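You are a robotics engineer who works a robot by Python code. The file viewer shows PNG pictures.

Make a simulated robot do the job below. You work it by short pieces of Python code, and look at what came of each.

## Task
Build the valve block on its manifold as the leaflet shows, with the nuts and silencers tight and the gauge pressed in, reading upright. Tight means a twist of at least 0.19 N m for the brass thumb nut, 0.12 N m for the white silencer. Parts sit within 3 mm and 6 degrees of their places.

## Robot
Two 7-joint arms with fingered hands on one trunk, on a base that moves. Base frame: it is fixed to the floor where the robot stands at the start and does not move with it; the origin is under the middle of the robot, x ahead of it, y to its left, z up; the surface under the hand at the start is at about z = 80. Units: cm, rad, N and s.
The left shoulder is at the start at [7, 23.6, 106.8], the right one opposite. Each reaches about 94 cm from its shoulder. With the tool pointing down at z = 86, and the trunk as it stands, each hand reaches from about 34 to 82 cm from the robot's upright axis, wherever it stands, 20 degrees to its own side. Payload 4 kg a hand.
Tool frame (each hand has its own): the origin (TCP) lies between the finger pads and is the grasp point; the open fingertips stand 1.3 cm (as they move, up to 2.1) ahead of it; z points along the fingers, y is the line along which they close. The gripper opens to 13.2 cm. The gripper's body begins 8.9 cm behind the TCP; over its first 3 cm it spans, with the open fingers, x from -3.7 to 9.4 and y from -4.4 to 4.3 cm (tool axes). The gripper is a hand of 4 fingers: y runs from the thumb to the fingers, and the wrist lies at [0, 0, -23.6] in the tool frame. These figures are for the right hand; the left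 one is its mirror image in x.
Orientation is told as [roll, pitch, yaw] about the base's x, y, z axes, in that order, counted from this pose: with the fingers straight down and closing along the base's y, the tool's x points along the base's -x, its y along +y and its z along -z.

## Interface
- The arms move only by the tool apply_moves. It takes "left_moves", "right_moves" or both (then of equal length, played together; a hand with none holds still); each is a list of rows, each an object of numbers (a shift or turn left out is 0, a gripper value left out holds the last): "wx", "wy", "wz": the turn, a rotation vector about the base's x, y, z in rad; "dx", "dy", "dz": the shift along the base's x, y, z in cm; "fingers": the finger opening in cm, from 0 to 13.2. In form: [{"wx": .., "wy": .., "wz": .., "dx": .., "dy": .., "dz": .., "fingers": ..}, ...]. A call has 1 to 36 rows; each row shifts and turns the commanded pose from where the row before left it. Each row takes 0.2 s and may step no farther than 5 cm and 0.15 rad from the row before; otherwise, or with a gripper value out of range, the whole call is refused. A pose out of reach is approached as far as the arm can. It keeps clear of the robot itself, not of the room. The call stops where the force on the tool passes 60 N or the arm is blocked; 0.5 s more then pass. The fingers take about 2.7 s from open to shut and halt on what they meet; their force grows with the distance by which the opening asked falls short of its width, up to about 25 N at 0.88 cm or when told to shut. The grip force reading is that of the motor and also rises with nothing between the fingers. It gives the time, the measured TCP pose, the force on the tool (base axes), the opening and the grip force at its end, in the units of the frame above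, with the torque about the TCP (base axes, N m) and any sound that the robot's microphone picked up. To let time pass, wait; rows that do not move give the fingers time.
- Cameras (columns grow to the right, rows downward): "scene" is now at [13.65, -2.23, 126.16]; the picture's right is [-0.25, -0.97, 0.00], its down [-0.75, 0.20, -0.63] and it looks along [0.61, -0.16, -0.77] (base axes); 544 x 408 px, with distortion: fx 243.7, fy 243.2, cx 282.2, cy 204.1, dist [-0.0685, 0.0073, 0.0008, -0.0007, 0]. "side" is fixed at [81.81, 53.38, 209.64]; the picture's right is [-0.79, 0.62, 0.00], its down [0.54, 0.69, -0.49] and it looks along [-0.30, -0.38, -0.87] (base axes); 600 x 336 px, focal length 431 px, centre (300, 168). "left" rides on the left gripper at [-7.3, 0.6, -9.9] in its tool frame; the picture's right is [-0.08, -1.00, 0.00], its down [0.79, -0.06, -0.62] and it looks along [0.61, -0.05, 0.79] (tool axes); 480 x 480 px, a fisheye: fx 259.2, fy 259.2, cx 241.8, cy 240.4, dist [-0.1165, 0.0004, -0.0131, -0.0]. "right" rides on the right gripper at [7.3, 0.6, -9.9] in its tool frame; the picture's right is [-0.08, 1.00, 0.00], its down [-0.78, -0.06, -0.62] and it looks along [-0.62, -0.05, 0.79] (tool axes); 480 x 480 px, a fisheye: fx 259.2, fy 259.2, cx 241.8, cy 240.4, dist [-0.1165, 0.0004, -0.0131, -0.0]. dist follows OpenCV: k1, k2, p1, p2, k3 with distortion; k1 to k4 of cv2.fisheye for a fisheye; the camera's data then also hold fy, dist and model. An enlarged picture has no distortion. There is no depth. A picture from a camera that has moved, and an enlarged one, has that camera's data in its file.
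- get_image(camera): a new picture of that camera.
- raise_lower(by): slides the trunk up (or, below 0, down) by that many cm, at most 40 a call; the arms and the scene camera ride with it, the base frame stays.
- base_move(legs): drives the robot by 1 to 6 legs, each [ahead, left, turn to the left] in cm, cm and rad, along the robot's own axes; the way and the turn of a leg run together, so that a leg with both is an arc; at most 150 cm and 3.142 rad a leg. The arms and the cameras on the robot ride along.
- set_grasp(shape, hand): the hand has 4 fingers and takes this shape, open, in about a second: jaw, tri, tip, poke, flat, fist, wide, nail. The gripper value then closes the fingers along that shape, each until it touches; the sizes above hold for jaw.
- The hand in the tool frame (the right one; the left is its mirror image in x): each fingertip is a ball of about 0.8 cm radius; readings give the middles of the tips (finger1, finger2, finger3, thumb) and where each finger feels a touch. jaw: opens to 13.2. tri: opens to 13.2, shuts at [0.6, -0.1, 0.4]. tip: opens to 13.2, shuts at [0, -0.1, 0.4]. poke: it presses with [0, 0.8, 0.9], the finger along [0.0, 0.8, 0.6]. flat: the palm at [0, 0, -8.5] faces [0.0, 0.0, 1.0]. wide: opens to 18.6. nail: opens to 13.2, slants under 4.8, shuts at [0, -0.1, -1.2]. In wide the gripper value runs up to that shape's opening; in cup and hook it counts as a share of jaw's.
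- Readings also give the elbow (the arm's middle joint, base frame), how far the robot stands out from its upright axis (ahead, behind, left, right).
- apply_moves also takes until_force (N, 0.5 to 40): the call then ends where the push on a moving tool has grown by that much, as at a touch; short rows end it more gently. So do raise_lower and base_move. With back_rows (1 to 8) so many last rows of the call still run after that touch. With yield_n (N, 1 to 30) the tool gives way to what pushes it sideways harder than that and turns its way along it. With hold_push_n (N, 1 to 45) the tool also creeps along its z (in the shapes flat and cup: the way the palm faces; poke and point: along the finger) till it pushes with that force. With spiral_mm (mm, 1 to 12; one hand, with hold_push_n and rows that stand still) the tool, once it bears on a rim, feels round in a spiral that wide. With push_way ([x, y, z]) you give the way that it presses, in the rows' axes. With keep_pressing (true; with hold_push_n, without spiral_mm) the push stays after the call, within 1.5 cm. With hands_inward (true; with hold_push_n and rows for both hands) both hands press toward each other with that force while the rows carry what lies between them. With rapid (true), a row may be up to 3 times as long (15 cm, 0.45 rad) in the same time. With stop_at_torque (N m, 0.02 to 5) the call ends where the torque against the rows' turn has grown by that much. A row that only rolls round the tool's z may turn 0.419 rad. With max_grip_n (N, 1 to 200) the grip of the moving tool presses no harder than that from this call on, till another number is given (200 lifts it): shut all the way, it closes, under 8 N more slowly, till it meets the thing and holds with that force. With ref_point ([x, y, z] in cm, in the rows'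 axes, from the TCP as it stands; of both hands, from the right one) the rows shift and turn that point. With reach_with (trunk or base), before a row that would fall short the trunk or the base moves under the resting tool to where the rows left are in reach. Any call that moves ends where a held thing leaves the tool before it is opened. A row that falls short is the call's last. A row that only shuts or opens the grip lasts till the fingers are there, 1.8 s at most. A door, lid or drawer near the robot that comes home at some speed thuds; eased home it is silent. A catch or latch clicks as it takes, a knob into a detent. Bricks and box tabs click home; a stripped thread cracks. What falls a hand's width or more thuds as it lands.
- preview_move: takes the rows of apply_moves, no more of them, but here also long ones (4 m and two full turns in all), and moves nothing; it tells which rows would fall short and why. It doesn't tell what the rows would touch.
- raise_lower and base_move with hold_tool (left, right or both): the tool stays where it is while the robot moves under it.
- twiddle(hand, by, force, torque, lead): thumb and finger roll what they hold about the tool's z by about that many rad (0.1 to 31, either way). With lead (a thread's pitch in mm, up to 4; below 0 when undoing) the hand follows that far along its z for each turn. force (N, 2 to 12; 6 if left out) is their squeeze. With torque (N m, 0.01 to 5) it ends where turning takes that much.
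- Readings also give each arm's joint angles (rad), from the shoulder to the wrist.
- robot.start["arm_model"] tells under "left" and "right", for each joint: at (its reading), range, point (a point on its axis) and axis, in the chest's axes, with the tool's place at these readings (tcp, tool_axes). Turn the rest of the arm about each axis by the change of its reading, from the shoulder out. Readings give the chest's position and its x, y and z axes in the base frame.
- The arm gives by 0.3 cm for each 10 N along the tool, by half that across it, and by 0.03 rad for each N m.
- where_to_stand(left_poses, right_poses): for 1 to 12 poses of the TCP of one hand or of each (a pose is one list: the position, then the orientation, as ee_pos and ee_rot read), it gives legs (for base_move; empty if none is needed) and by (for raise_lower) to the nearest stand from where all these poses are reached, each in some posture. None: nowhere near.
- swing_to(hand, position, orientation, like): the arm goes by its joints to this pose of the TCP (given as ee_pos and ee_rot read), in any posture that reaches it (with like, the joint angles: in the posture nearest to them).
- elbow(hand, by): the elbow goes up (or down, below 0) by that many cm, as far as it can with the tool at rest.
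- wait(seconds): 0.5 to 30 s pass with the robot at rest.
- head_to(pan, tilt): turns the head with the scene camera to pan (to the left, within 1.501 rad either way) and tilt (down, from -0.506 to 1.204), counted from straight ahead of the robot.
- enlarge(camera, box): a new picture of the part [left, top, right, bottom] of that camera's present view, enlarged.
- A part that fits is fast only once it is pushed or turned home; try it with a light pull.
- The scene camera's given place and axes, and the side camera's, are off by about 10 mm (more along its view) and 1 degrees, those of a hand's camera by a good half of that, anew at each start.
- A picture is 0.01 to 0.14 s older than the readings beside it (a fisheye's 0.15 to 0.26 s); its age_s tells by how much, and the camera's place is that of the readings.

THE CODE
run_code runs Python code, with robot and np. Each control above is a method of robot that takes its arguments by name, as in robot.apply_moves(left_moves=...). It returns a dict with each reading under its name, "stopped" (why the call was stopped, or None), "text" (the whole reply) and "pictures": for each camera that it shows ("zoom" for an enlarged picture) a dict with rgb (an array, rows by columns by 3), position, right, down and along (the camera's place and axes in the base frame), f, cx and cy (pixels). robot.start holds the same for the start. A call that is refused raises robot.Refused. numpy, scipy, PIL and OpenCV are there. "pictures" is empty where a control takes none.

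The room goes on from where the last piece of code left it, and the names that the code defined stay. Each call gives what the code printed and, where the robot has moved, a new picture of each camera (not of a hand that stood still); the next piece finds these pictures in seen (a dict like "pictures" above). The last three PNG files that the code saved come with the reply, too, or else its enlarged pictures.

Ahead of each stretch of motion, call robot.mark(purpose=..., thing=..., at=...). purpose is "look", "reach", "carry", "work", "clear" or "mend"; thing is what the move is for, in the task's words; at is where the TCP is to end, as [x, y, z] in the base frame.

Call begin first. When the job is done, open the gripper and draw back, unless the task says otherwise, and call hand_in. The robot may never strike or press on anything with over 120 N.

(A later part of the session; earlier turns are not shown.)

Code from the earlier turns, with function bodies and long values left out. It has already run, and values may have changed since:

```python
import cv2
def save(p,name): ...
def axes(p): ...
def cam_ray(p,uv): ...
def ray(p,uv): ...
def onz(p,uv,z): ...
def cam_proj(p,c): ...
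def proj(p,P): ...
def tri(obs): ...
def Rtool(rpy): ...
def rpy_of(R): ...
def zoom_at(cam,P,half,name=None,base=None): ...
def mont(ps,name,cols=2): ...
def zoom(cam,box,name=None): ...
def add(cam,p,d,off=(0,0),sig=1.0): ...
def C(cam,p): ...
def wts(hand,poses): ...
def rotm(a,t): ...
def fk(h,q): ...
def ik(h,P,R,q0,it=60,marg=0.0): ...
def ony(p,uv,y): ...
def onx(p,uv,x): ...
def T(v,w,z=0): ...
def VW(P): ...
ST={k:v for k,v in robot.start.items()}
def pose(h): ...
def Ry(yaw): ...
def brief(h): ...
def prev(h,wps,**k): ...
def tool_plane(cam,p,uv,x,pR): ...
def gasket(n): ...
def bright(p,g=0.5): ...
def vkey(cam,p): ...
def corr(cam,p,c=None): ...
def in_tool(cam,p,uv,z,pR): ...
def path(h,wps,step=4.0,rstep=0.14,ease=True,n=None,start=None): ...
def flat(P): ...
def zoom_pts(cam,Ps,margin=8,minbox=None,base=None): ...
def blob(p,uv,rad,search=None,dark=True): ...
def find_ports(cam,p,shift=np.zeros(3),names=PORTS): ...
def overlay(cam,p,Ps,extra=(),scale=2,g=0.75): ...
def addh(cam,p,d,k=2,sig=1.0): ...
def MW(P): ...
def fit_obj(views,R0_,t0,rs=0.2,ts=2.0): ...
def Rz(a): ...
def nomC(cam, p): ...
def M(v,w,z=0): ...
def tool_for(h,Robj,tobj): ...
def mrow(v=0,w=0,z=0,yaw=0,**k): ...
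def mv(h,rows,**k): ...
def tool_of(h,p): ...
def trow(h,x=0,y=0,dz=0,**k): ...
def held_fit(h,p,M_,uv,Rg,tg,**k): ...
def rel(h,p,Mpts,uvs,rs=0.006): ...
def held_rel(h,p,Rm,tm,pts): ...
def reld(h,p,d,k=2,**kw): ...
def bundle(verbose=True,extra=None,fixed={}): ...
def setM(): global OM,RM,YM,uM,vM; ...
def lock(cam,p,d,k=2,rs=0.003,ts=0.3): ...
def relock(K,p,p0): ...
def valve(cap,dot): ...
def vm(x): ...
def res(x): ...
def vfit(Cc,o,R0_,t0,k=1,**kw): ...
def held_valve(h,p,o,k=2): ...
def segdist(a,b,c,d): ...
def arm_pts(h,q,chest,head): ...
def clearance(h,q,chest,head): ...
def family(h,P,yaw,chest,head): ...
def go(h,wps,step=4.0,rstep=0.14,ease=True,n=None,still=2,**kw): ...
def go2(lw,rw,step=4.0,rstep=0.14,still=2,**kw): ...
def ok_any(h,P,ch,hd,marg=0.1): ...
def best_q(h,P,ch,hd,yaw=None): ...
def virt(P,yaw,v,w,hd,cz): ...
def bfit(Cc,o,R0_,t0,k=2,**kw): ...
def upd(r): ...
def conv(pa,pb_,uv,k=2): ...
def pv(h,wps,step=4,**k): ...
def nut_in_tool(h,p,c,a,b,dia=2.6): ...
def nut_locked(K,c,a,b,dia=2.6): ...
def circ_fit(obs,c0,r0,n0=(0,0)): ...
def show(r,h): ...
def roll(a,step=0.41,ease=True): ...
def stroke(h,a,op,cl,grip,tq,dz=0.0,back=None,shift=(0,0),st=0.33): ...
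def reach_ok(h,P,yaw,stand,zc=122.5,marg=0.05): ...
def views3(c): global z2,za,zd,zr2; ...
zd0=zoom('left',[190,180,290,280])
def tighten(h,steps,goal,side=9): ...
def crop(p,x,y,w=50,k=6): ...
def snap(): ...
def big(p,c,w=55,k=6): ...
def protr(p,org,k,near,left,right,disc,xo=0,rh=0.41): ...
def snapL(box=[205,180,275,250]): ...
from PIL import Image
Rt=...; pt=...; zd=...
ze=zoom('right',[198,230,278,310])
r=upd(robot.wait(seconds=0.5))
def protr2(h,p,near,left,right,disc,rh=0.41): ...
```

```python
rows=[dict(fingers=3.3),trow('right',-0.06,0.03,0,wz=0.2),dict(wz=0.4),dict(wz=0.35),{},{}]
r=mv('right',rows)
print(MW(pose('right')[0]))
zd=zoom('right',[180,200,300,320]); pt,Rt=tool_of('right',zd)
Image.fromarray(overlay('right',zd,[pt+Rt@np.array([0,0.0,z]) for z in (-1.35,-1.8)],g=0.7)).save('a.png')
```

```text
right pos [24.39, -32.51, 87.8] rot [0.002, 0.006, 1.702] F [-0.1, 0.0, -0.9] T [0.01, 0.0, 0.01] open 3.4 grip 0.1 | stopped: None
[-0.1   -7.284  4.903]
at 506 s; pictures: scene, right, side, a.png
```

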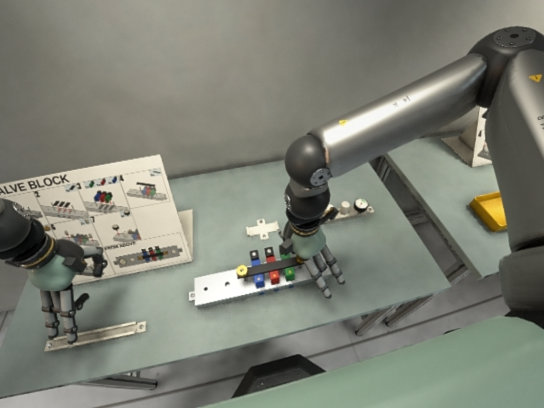

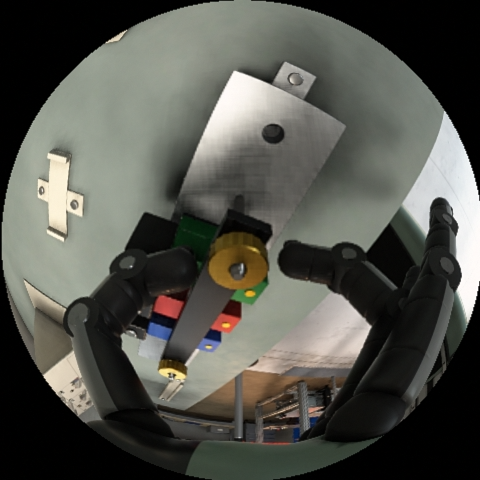

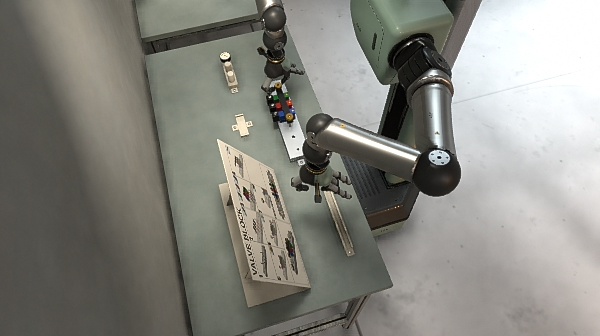

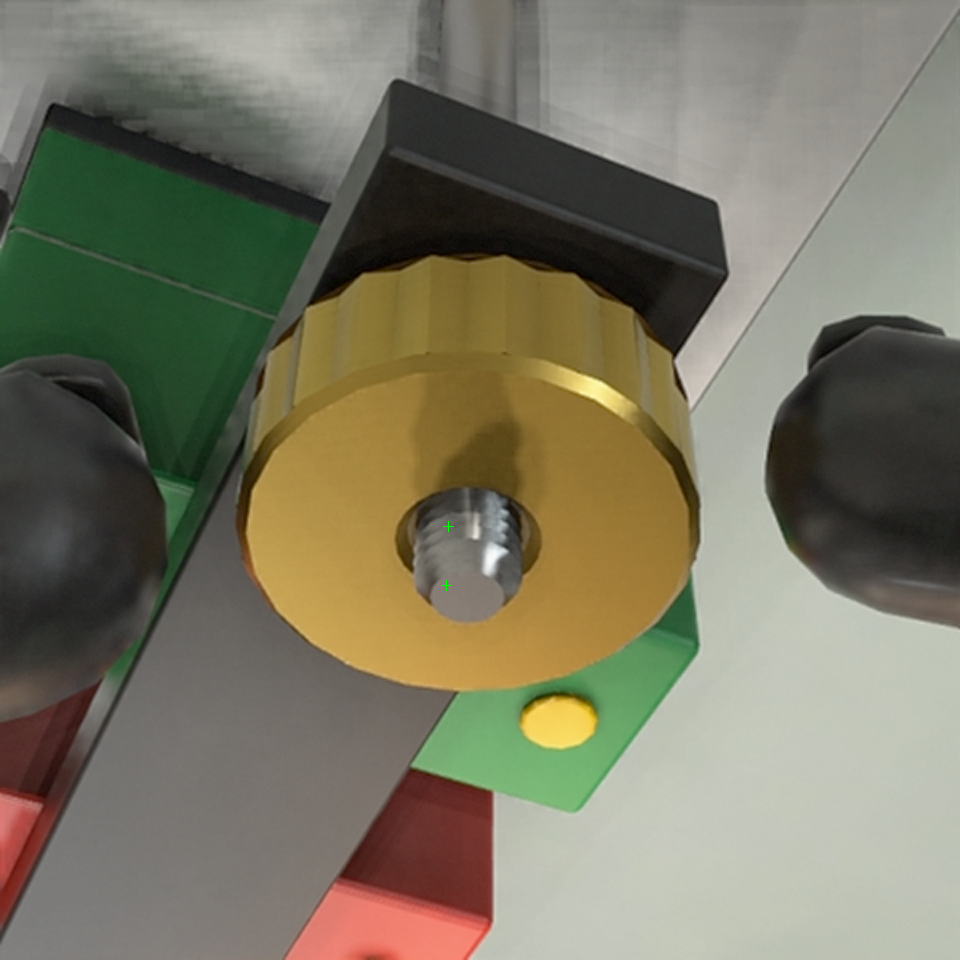

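```python
print(nut_in_tool('right',zd,(469,541),(238,520),(700,535),dia=2.58))
print(protr2('right',zd,(469,487),(395,540),(542,540),(467,597)))
# the true tool axis: midway between the two tips
Cc=C('right',zd); pt,Rt=tool_of('right',zd)
for x in (0,-0.1,-0.2,-0.3):
  for z in (-1.1,-1.2,-1.3):
    ring=np.array([pt+Rt@np.array([x+1.2*np.cos(t),0.12+1.2*np.sin(t),z]) for t in np.linspace(0,2*np.pi,200)])
    uv=proj(Cc,ring)*2; print(x,z,uv.min(0).round(),uv.max(0).round(), (proj(Cc,pt+Rt@np.array([x,0.12,z]))*2).round())
print(ST['right_fingertips'])
```

```text
[-0.158  0.101 -1.312]
(np.float64(-0.159), np.float64(0.099), np.float64(-1.312), np.float64(0.4293))
0 -1.1 [257. 327.] [684. 640.] [470. 494.]
0 -1.2 [255. 339.] [685. 653.] [470. 506.]
0 -1.3 [253. 351.] [687. 665.] [470. 519.]
-0.1 -1.1 [260. 342.] [684. 652.] [472. 507.]
-0.1 -1.2 [258. 353.] [686. 664.] [472. 519.]
-0.1 -1.3 [256. 366.] [687. 677.] [471. 532.]
-0.2 -1.1 [262. 356.] [685. 663.] [473. 520.]
-0.2 -1.2 [261. 368.] [686. 675.] [473. 532.]
-0.2 -1.3 [259. 380.] [687. 688.] [473. 545.]
-0.3 -1.1 [265. 371.] [685. 674.] [475. 532.]
-0.3 -1.2 [263. 383.] [686. 686.] [475. 545.]
-0.3 -1.3 [261. 395.] [688. 699.] [475. 557.]
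[[2.19, 10.25, -1.32], [-0.02, 2.56, -1.06], [-2.31, 10.33, -1.18], [-0.02, -2.64, -1.25]]
at 506 s; pictures: none, as the robot has not moved
```

```python
r=mv('right',[trow('right',-0.15,0.05,-0.27),{},{}])
print(MW(pose('right')[0]))
zd=zoom('right',[180,200,300,320]); pt,Rt=tool_of('right',zd)
Image.fromarray(overlay('right',zd,[pt+Rt@np.array([0,0.03,z]) for z in (-1.58,-2.01)],g=0.7)).save('a.png')
```

```text
right pos [24.43, -32.32, 87.48] rot [0.001, 0.006, 1.699] F [-0.7, 0.1, -0.4] T [0.0, -0.01, 0.0] open 3.4 grip 0.0 | stopped: None
[-0.132 -7.092  4.583]
at 507 s; pictures: scene, side, a.png
```

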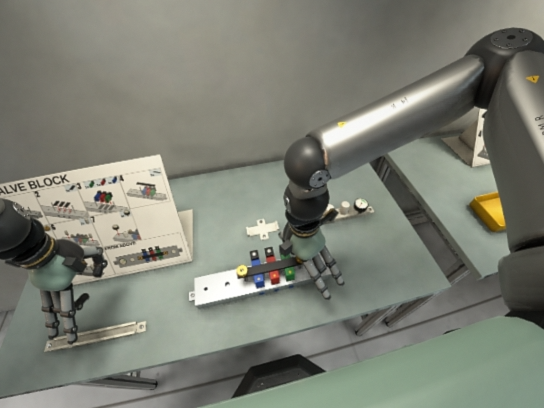

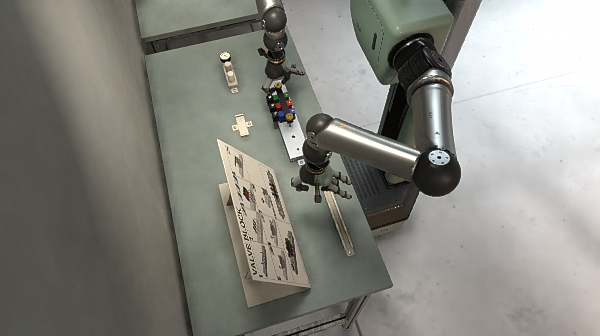

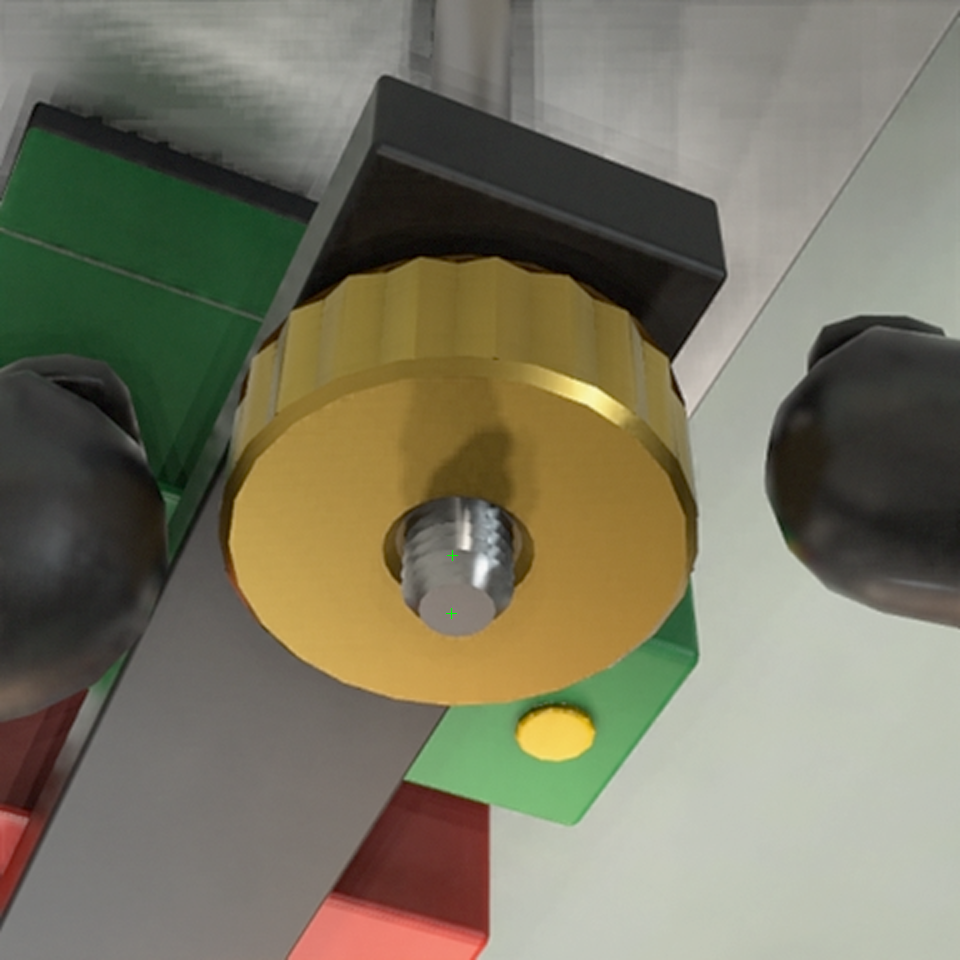

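```python
print(nut_in_tool('right',zd,(459,552),(221,530),(698,545),dia=2.58))
r=mv('right',[dict(fingers=0),{}],max_grip_n=18)
print(r.get('right_touch'), r['right_fingertips'])
if np.linalg.norm(r['right_wrist_force'])<7:
    r=tighten('right',[0.08,0.08,0.08,0.08],0.24)
zd=zoom('right',[180,200,300,320]); pt,Rt=tool_of('right',zd)
Image.fromarray(overlay('right',zd,[pt+Rt@np.array([0,0.03,z]) for z in (-1.58,-2.01)],g=0.7)).save('a.png')
```

```text
[ 0.035  0.068 -1.59 ]
right pos [24.4, -32.33, 87.45] rot [0.001, 0.006, 1.697] F [-1.2, -0.4, 0.0] T [0.03, 0.0, 0.0] open 1.86 grip 17.8 | stopped: None
[None, [0.03, 1.08, -1.11], None, [0.02, -1.28, -1.35]] [[2.31, 9.11, -0.16], [0.0, 1.55, -1.23], [-2.33, 8.95, -0.13], [-0.01, -1.95, -1.33]]
yaw 1.622 Tz 0.12 F [-1.1 -0.4  0.5] pos [-0.15 -7.11  4.55] grip 18.2 open 1.86 [None, [0.01, 1.09, -1.22], None, [0.05, -1.31, -1.31]] [] None
yaw 1.544 Tz 0.17 F [-0.3 -0.5 -0.1] pos [-0.14 -7.12  4.56] grip 18.1 open 1.85 [None, [-0.13, 1.12, -1.24], None, [0.09, -1.34, -1.28]] [] None
yaw 1.468 Tz 0.18 F [1.5 0.  0.4] pos [-0.15 -7.11  4.56] grip 17.7 open 1.85 [None, [-0.08, 1.09, -1.22], None, [0.09, -1.32, -1.27]] [] None
yaw 1.386 Tz 0.18 F [ 2.5 -0.6  0.6] pos [-0.15 -7.09  4.56] grip 17.4 open 1.85 [None, [-0.07, 1.11, -1.22], None, [0.06, -1.24, -1.32]] [] None
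at 511 s; pictures: scene, right, side, a.png
```

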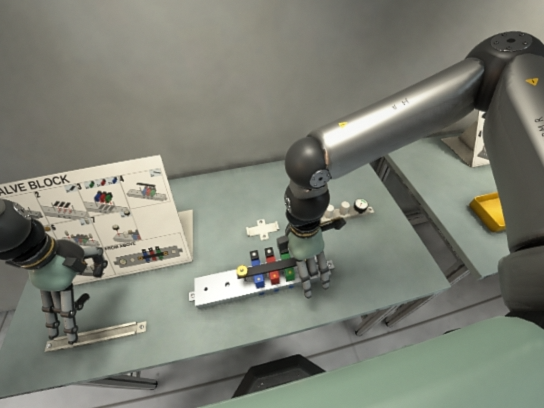

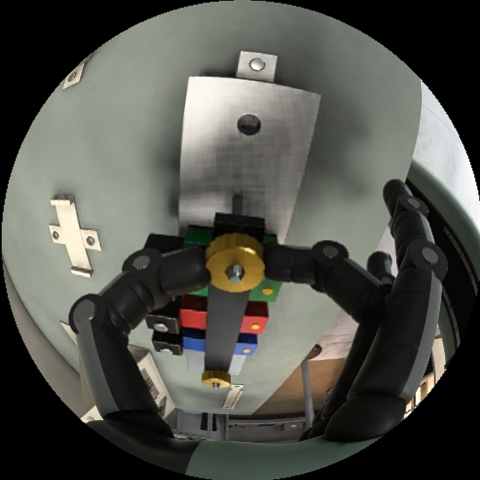

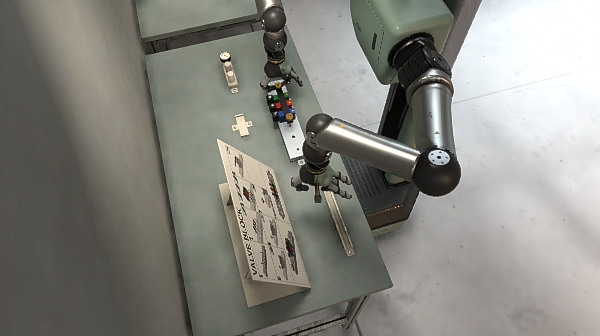

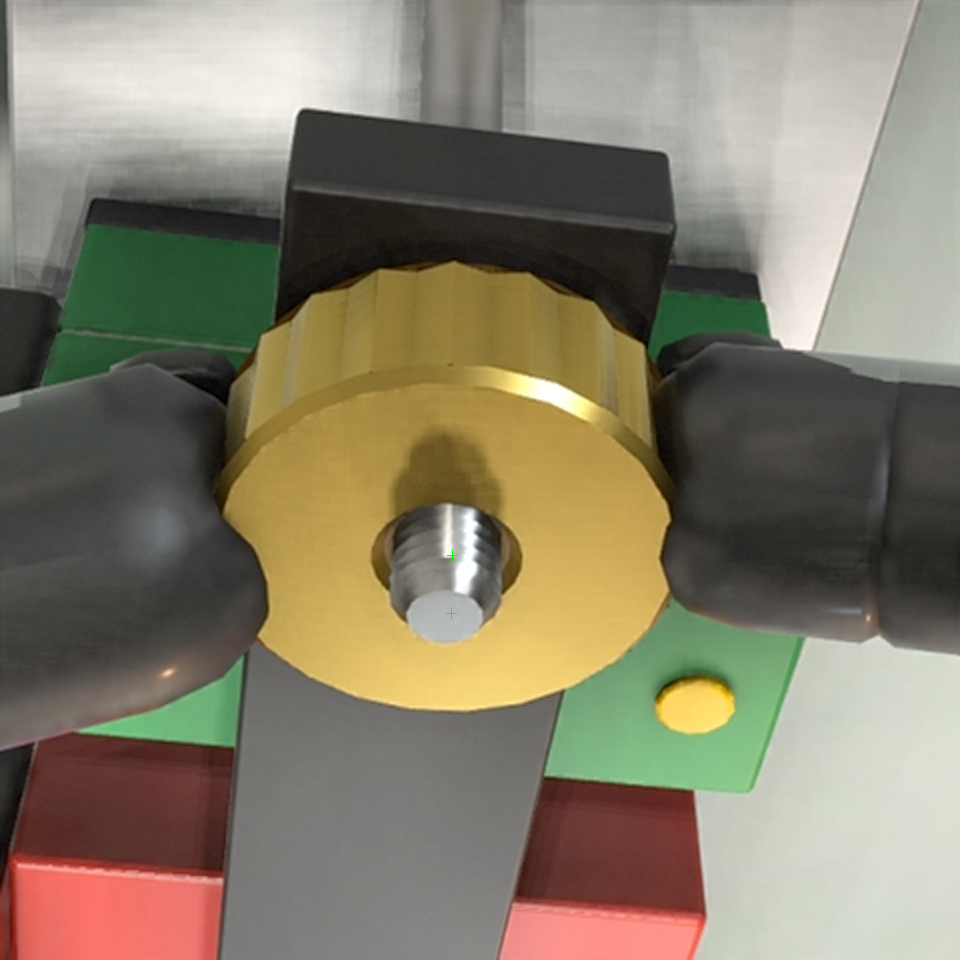

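```python
r=tighten('right',[0.1,0.1,0.1,0.1],0.25)
zd=zoom('right',[180,200,300,320]); pt,Rt=tool_of('right',zd)
Image.fromarray(overlay('right',zd,[pt+Rt@np.array([0,0.03,z]) for z in (-1.58,-2.01)],g=0.7)).save('a.png')
```

```text
yaw 1.283 Tz 0.15 F [ 1.3 -0.8  1.3] pos [-0.15 -7.09  4.51] grip 17.8 open 1.86 [None, [-0.07, 1.03, -1.2], None, [0.17, -1.31, -1.34]] [] None
yaw 1.19 Tz 0.23 F [1.  0.1 1.4] pos [-0.16 -7.08  4.5 ] grip 18.0 open 1.86 [None, [-0.1, 1.1, -1.21], None, [0.15, -1.29, -1.36]] [] None
yaw 1.085 Tz 0.23 F [ 2.2 -1.1  0.5] pos [-0.14 -7.07  4.53] grip 17.7 open 1.85 [None, [-0.05, 1.12, -1.16], None, [0.09, -1.32, -1.28]] [] None
yaw 0.99 Tz 0.22 F [ 3.3  0.5 -1.2] pos [-0.14 -7.1   4.53] grip 17.6 open 1.85 [None, [-0.09, 1.11, -1.15], None, [0.15, -1.31, -1.26]] [] None
at 514 s; pictures: scene, right, side, a.png
```

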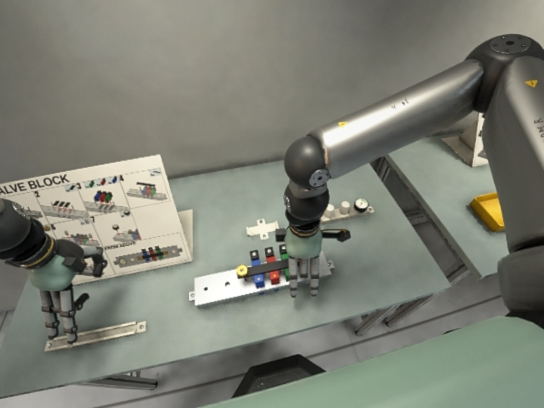

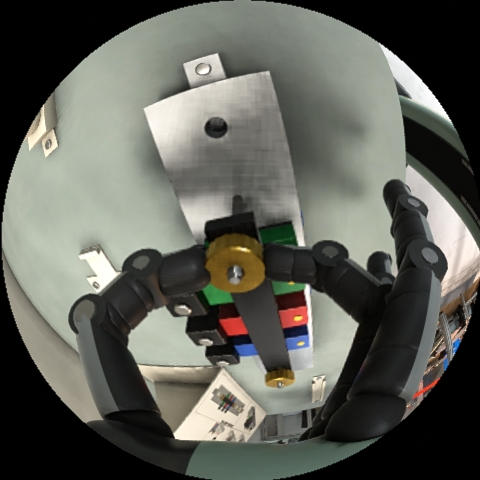

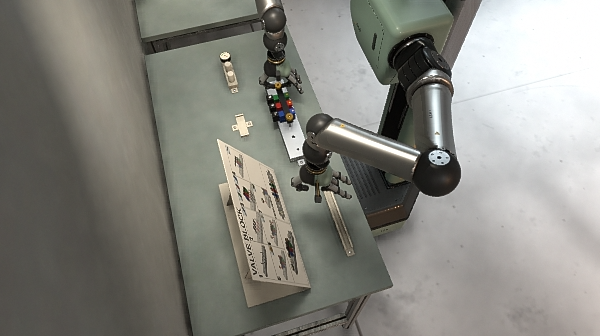

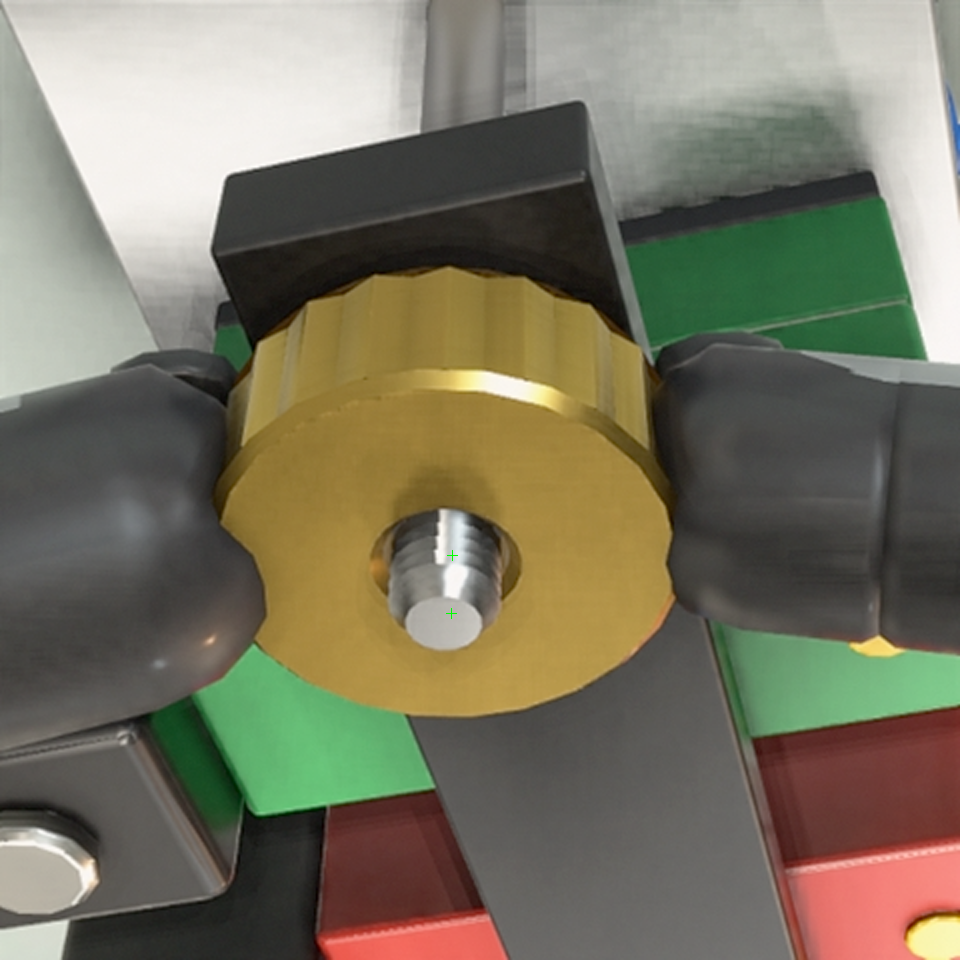

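```python
r=mv('right',[dict(fingers=3.2),dict(wz=0.36),dict(wz=0.36),{},dict(fingers=0),{}],max_grip_n=20)
print(r.get('right_touch'), r['right_fingertips'])
zd=zoom('right',[180,200,300,320]); pt,Rt=tool_of('right',zd)
Image.fromarray(overlay('right',zd,[pt+Rt@np.array([0,0.03,z]) for z in (-1.58,-2.01)],g=0.7)).save('a.png')
if np.linalg.norm(r['right_wrist_force'])<7:
    r=tighten('right',[0.16,0.14,0.14,0.14,0.14],0.29)
zd=zoom('right',[180,200,300,320]); pt,Rt=tool_of('right',zd)
Image.fromarray(overlay('right',zd,[pt+Rt@np.array([0,0.03,z]) for z in (-1.58,-2.01)],g=0.7)).save('b.png')
```

```text
right pos [24.32, -32.43, 87.6] rot [0.005, 0.002, 1.7] F [0.6, 0.3, -0.2] T [0.01, -0.02, 0.08] open 1.82 grip 20.4 | stopped: None
[None, [-0.11, 1.18, -1.17], None, [0.24, -1.35, -1.32]] [[2.26, 9.17, -0.35], [0.03, 1.46, -1.2], [-2.27, 9.6, -0.58], [-0.04, -1.96, -1.31]]
yaw 1.542 Tz 0.2 F [-0.6 -0.7  0.8] pos [-0.23 -7.17  4.58] grip 20.5 open 1.72 [None, [-0.02, 1.2, -1.07], None, [0.14, -1.35, -1.26]] [] None
yaw 1.407 Tz 0.08 F [ 0.7  4.8 -0.6] pos [-0.32 -7.02  4.61] grip 20.0 open 1.64 [None, [0.06, 1.12, -1.22], None, [0.33, -1.38, -1.28]] [] None
yaw 1.268 Tz 0.15 F [2.4 5.8 0.2] pos [-0.26 -6.87  4.55] grip 19.5 open 1.62 [None, [0.08, 1.1, -1.19], None, [0.09, -1.35, -1.31]] [] None
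yaw 1.128 Tz 0.07 F [ 1.   4.6 -1. ] pos [-0.31 -7.02  4.58] grip 20.3 open 1.62 [None, [0.08, 1.13, -1.26], None, [-0.05, -1.35, -1.31]] [] None
yaw 0.985 Tz 0.14 F [ 2.   2.  -0.5] pos [-0.2  -7.22  4.64] grip 19.9 open 1.62 [None, [0.05, 1.06, -1.24], None, [0.05, -1.3, -1.3]] [] None
at 521 s; pictures: scene, side, a.png, b.png
```

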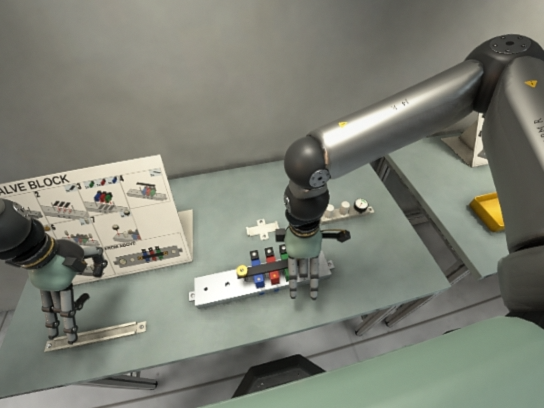

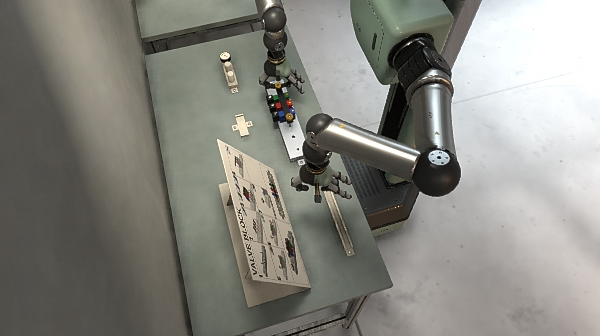

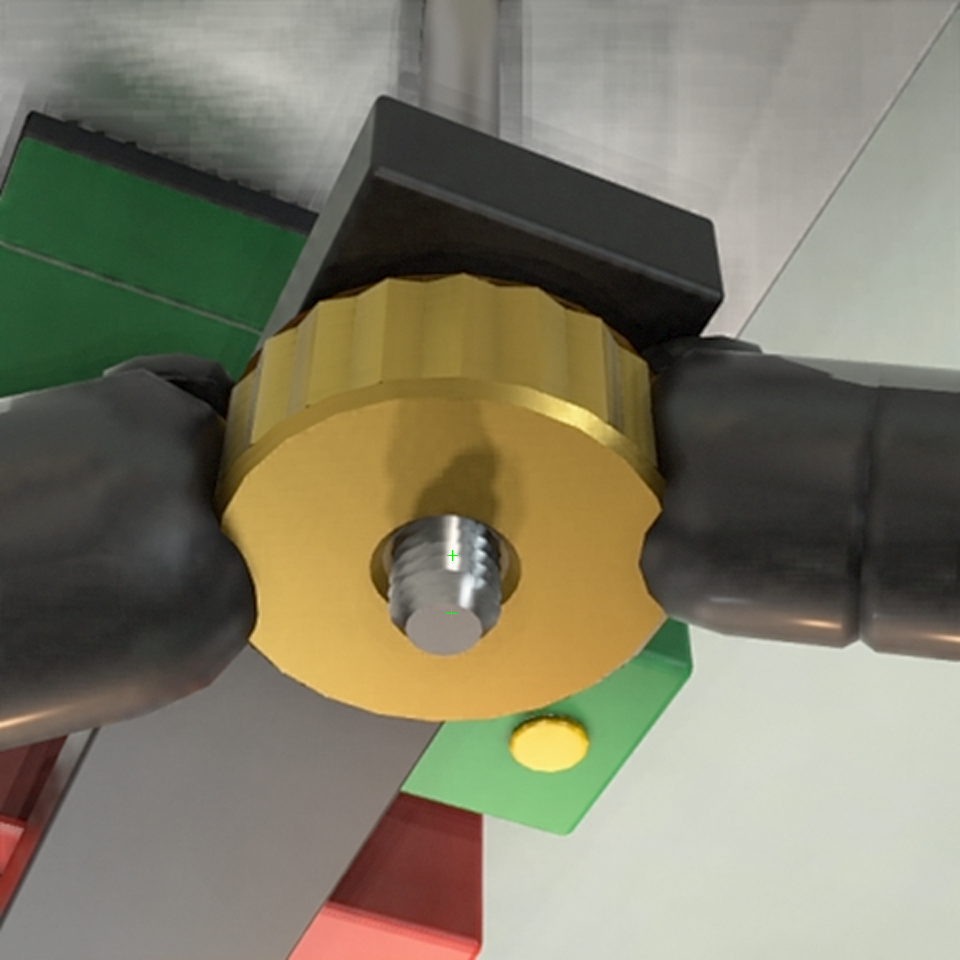

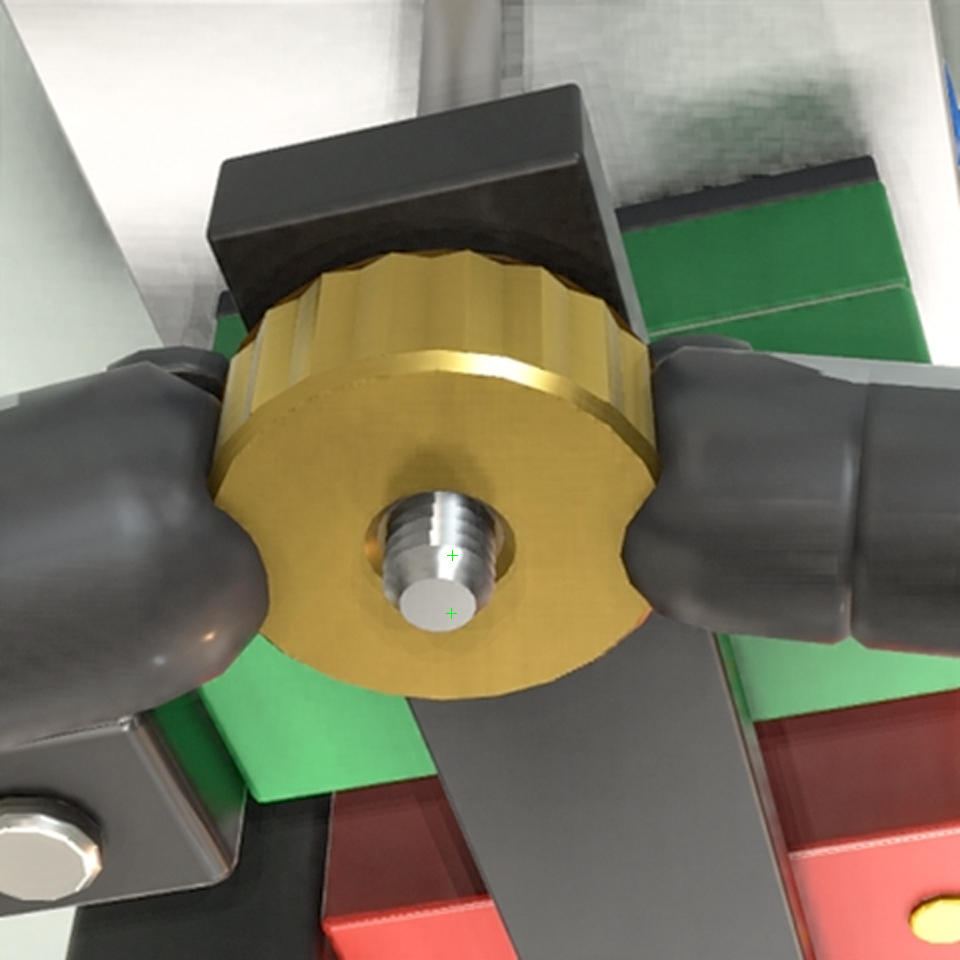

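```python
for i in range(3):
    r=upd(robot.wait(seconds=0.5)); print(r['right_ft_torque'],r['right_wrist_force'],r['right_mean force'],r['right_opening'],r['right_gripper_force'],r.get('right_touch'),r['right_fingertips'],r['right_ee_pos'],[k for k in r if 'sound' in k])
ze=zoom('right',[195,230,275,310]); Image.fromarray(overlay('right',ze,[],g=0.7)).save('a.png')
zs=zoom_pts('side',[M(0,-7.2,7),M(0,7.2,6)],margin=4); Image.fromarray(overlay('side',zs,[],g=0.7)).save('b.png')
pl=robot.get_image(camera='left')['pictures']['left']
zl=zoom_pts('left',[M(0,-9,7),M(0,9,0)],margin=4); Image.fromarray(overlay('left',zl,[],g=0.7)).save('c.png')
```

```text
[-0.01, 0.06, 0.15] [1.3, 1.9, -0.1] [1.8, 1.75, 0.09] 1.62 20.2 [None, [-0.02, 1.05, -1.21], None, [-0.03, -1.29, -1.33]] [[2.31, 8.68, -0.01], [-0.04, 1.58, -1.29], [-2.27, 8.2, 0.15], [-0.04, -1.96, -1.31]] [24.32, -32.41, 87.54] []
[-0.03, 0.03, 0.18] [2.0, 1.8, 0.1] [2.22, 1.66, 0.18] 1.62 20.1 [None, [-0.05, 1.02, -1.22], None, [-0.04, -1.23, -1.31]] [[2.31, 8.68, -0.01], [-0.04, 1.58, -1.29], [-2.27, 8.2, 0.15], [-0.04, -1.96, -1.31]] [24.32, -32.41, 87.54] []
[-0.04, 0.0, 0.15] [1.8, 1.6, -0.3] [2.04, 1.7, 0.31] 1.62 20.4 [None, [0.01, 1.09, -1.23], None, [0.06, -1.3, -1.32]] [[2.31, 8.68, -0.01], [-0.04, 1.58, -1.29], [-2.27, 8.2, 0.15], [-0.04, -1.96, -1.31]] [24.32, -32.41, 87.54] []
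at 523 s; pictures: scene, side, a.png, b.png, c.png
```

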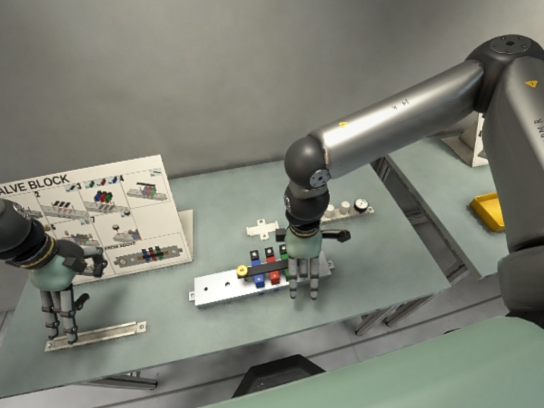

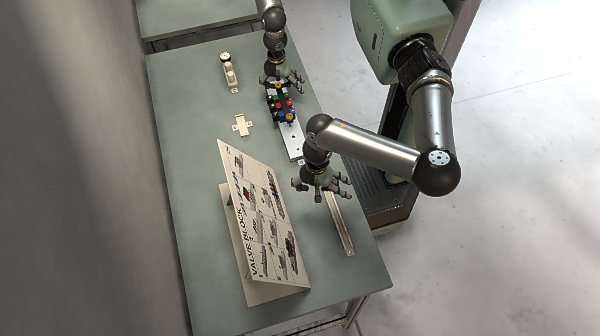

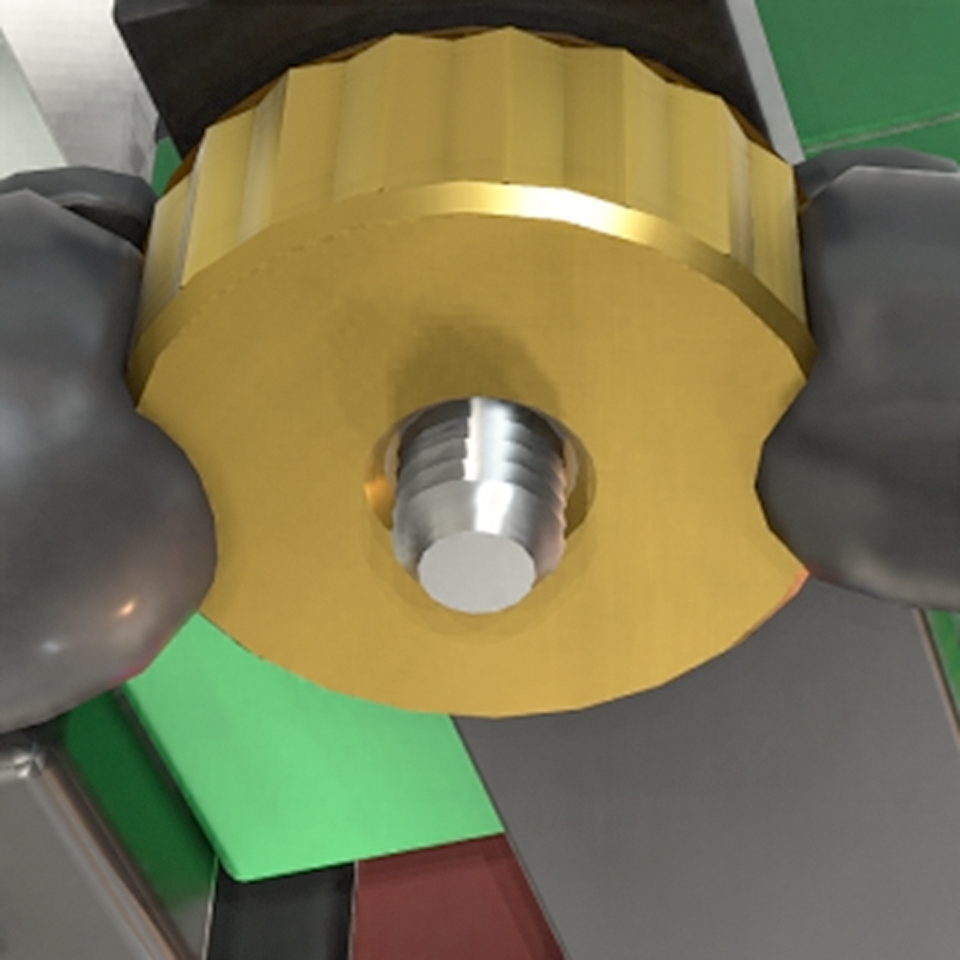

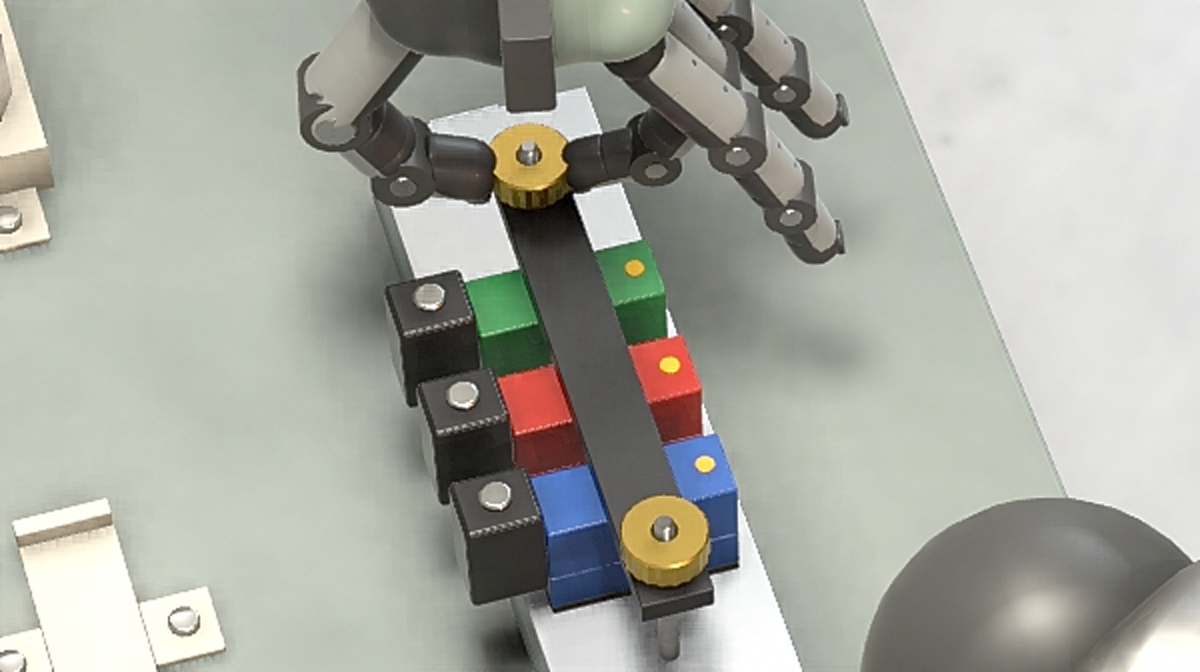

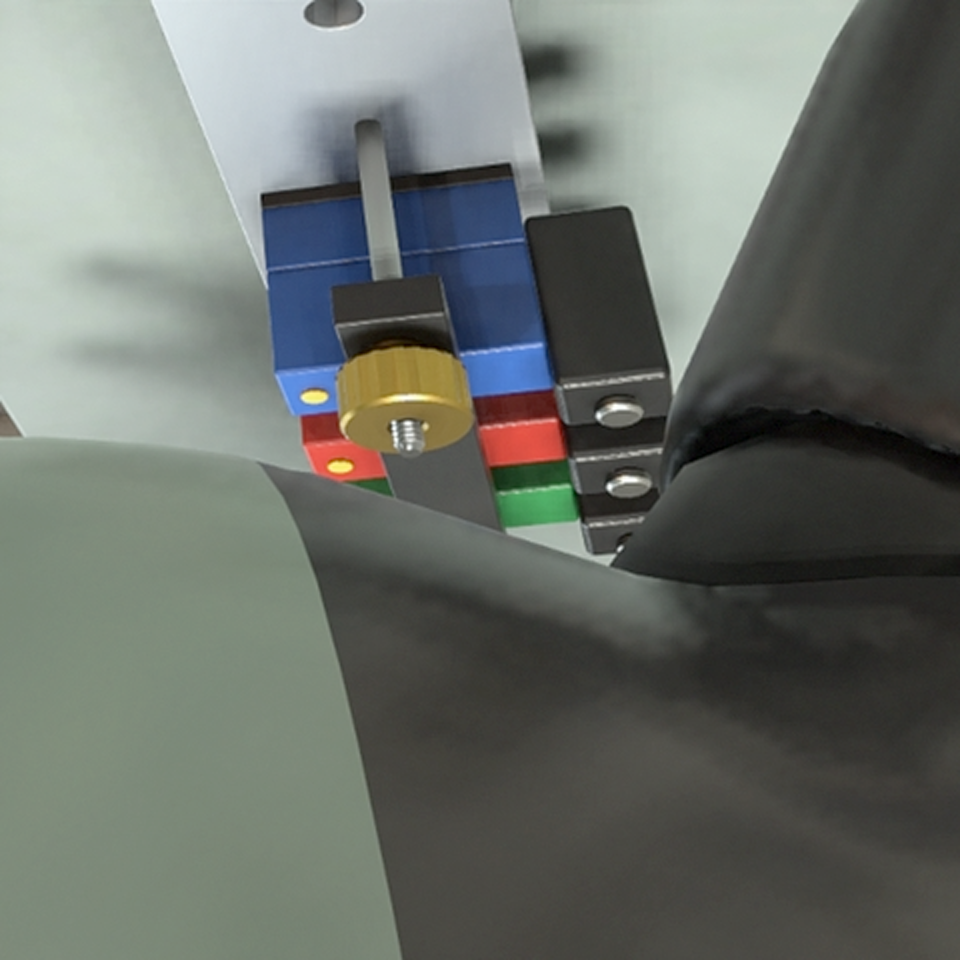

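```python
print([k for k in ST.keys()][30:])
print(protr2('right',ze,(480,397),(364,488),(596,488),(477,571.5)))
print(protr2('right',zd,(440,491),(364,546),(516,546),(438,605)))
print(r['text'][-600:])
```

```text
['arm_model', "left joints allow a turn about the tool's z of", "right joints allow a turn about the tool's z of", 'stopped in row 5 (right hand)', 'stopped in row 6 (right hand)', 'stopped in row 3 (right hand)', 'stopped in row 7 (left hand)', 'stopped in row 6 (left hand)', 'stopped in row 7 (right hand)', 'stopped in row 8 (left hand)', 'stopped in row 4 (left hand)', 'stopped in row 9 (left hand)', 'fingers rolled', 'strokes', 'stopped in row 3 (left hand)', 'stopped in row 10 (left hand)', 'stopped in row 17 (left hand)', 'stopped in row 12 (left hand)', 'left_mean force', 'right_mean force', 'right_touch']
(np.float64(0.017), np.float64(-0.036), np.float64(-1.562), np.float64(0.4305))
(np.float64(0.08), np.float64(-0.031), np.float64(-1.588), np.float64(0.43))
ipper_force: 20.4
right_shape: nail
right_fingertips: [[2.31, 8.68, -0.01], [-0.04, 1.58, -1.29], [-2.27, 8.2, 0.15], [-0.04, -1.96, -1.31]]
right_touch: [-, [0.01, 1.09, -1.23], -, [0.06, -1.3, -1.32]]
right_joint angles: [1.838, 0.511, -2.007, 2.236, -1.194, -0.002, 0.323]
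right_elbow: [13.87, -56.21, 129.65]
trunk travel left (down, up): [-70.4, 23.6]
robot x, y, heading: [-7.56, -7.32, -0.368]
stands out: [47.9, 28.8, 62.5, 45.4]
chest position: [-7.05, -7.15, 122.44]
chest axes: [[0.9325, -0.3613, -0.0034], [0.3613, 0.9325, -0.0012], [0.0036, -0.0001, 1.0]]
head pan, tilt: [-0.258, 0.881]
at 523 s; pictures: none, as the robot has not moved
```

```python
for k,v in list(globals().items()):
    if isinstance(v,dict) and 'rgb' in v and 'position' in v:
        P=MW(np.array(v['position']))
        if np.linalg.norm(P[:2])<22 and P[2]<25: print(k,v['rgb'].shape,P.round(1),round(v['f']))
import os,glob
print(sorted(glob.glob('*.png'),key=os.path.getmtime)[-25:])
```

```text
zb (480, 480, 3) [-0.9  0.2 16.1] 188
zc (480, 480, 3) [-0.7  7.4 17.9] 634
zd (480, 480, 3) [ -2.2 -14.2  14.5] 965
b1 (480, 480, 3) [13.1  9.1  6.6] 802
pb (480, 480, 3) [-0.7  7.4 17.9] 259
d1 (480, 480, 3) [13.3  9.2 12. ] 1174
d2_ (480, 480, 3) [13.3  9.2 12. ] 184
Cc (480, 480, 3) [  2.9 -14.2  13.9] 965
gR (480, 480, 3) [13.1  9.3 11. ] 953
gL (480, 480, 3) [ 9.7  4.7 19.1] 1070
q1 (480, 480, 3) [  1.8 -10.9  13. ] 297
q0 (480, 480, 3) [ 9.5  4.7 10.8] 760
q3 (480, 480, 3) [ 9.5 -4.4 11.2] 464
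vR (480, 480, 3) [ 1.9 11.3 15.2] 519
vL (480, 480, 3) [  2.  -11.1  14.8] 550
pr (480, 480, 3) [ 5.5 -2.3 17. ] 259
za (480, 480, 3) [-2.6 14.  15.9] 589
za0 (480, 480, 3) [-0.7  7.4 17.9] 188
zn3 (480, 480, 3) [12.9 -1.5 14.5] 984
KR (480, 480, 3) [ -9.8 -12.7 -57.7] 937
pn (480, 480, 3) [ 6.5 -3.8 14.8] 259
zd0 (480, 480, 3) [ 4.7  2.  14.2] 1191
zd5 (480, 480, 3) [ 6.9  5.6 16.3] 1506
zf (480, 480, 3) [ 5.5 -2.3 17. ] 676
ze (480, 480, 3) [ -2.3 -14.2  14.5] 1484
['z_right.png', 'z_left.png', 'z_scene.png', 'z0.png', 'z3.png', 'z2.png', 'z1.png', 'now_scene.png', 'now_side.png', 'now_left.png', 'a.png', 'b.png', 'c.png']
at 523 s; pictures: none, as the robot has not moved
```

```python
ims=[overlay('left',globals()[k],[],g=0.7,scale=1) for k in ['za','zn3','zd0','zd5']]
Image.fromarray(np.vstack([np.hstack(ims[:2]),np.hstack(ims[2:])])).save('a.png')
uv=proj(C('left',pl),M(0,7.2,6.1)); print(uv)
zl2=zoom('left',[uv[0]-20,uv[1]-20,uv[0]+20,uv[1]+20]); Image.fromarray(overlay('left',zl2,[],g=0.7)).save('b.png')
```

```text
[281.03  374.789]
at 523 s; pictures: a.png, b.png
```

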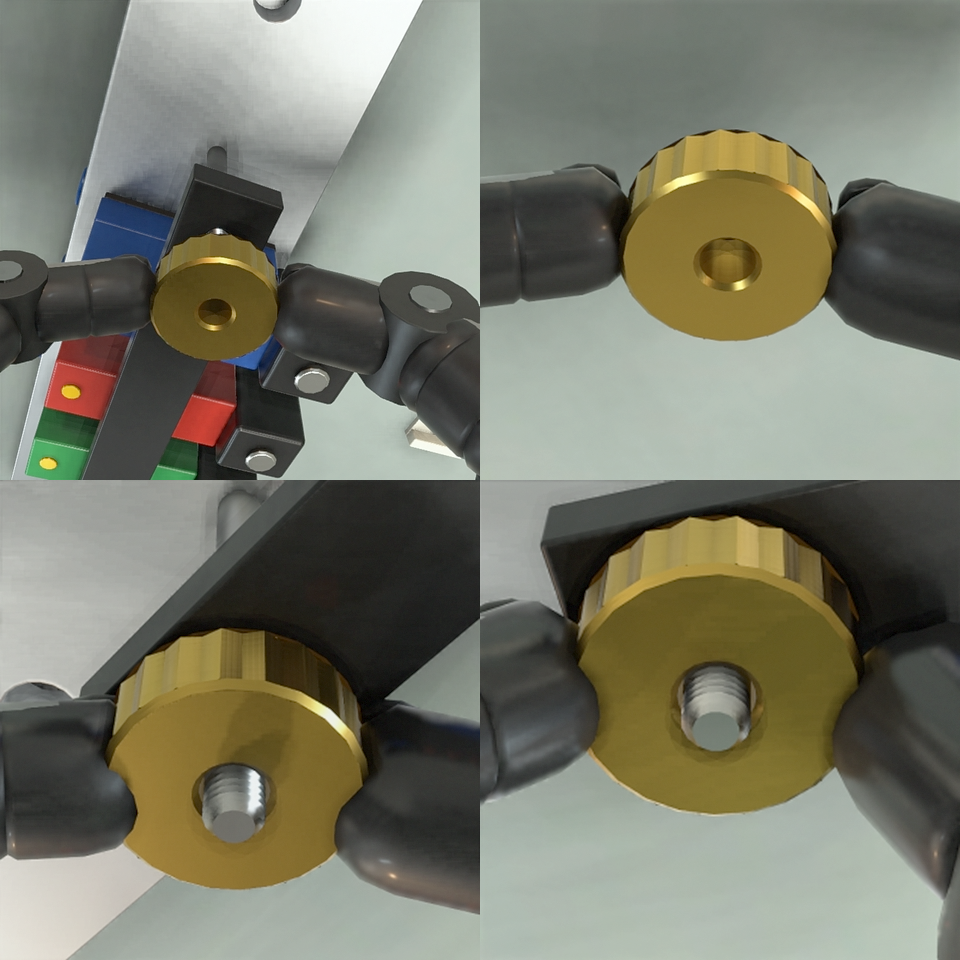

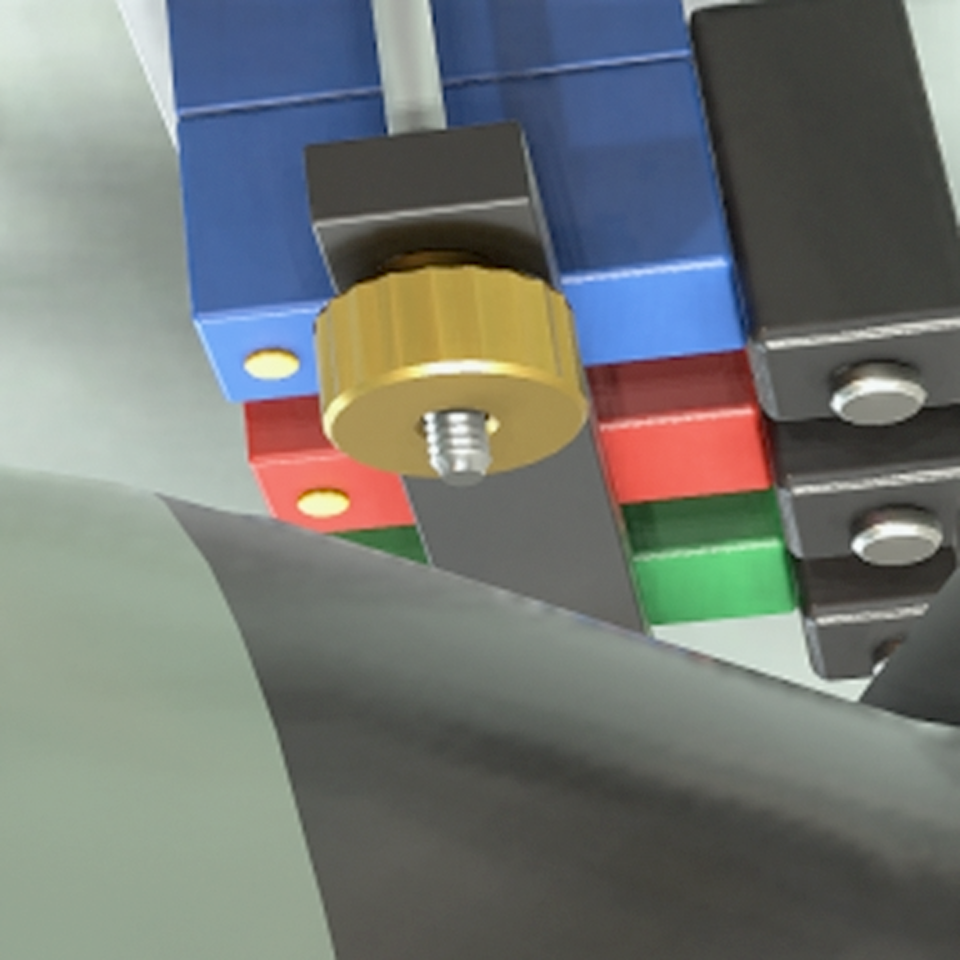

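```python
def crop(p,c,h,k,g=0.7):
    im=bright(p,g); x0,y0=int(c[0]-h),int(c[1]-h)
    o=cv2.resize(np.ascontiguousarray(im[y0:y0+2*h,x0:x0+2*h]),None,fx=k,fy=k,interpolation=cv2.INTER_CUBIC); print('origin',x0,y0,'k',k); return o
Image.fromarray(crop(zl2,(228,205),80,6)).save('a.png')
Image.fromarray(crop(zd0,(235,310),120,4)).save('b.png')
for p in (zl2,zd0,ze):
    cam='right' if p is ze else 'left'; print(MW(C(cam,p)['position']), p['f'],p['cx'],p['cy'])
```

```text
origin 148 125 k 6
origin 115 190 k 4
[ 3.212 45.834 20.82 ] 1790.6 -89.7 -866.9
[ 4.638  1.851 14.919] 1191.1 248.8 291.1
[ -2.556 -14.238  13.642] 1483.8 281.4 61.1
at 523 s; pictures: a.png, b.png
```

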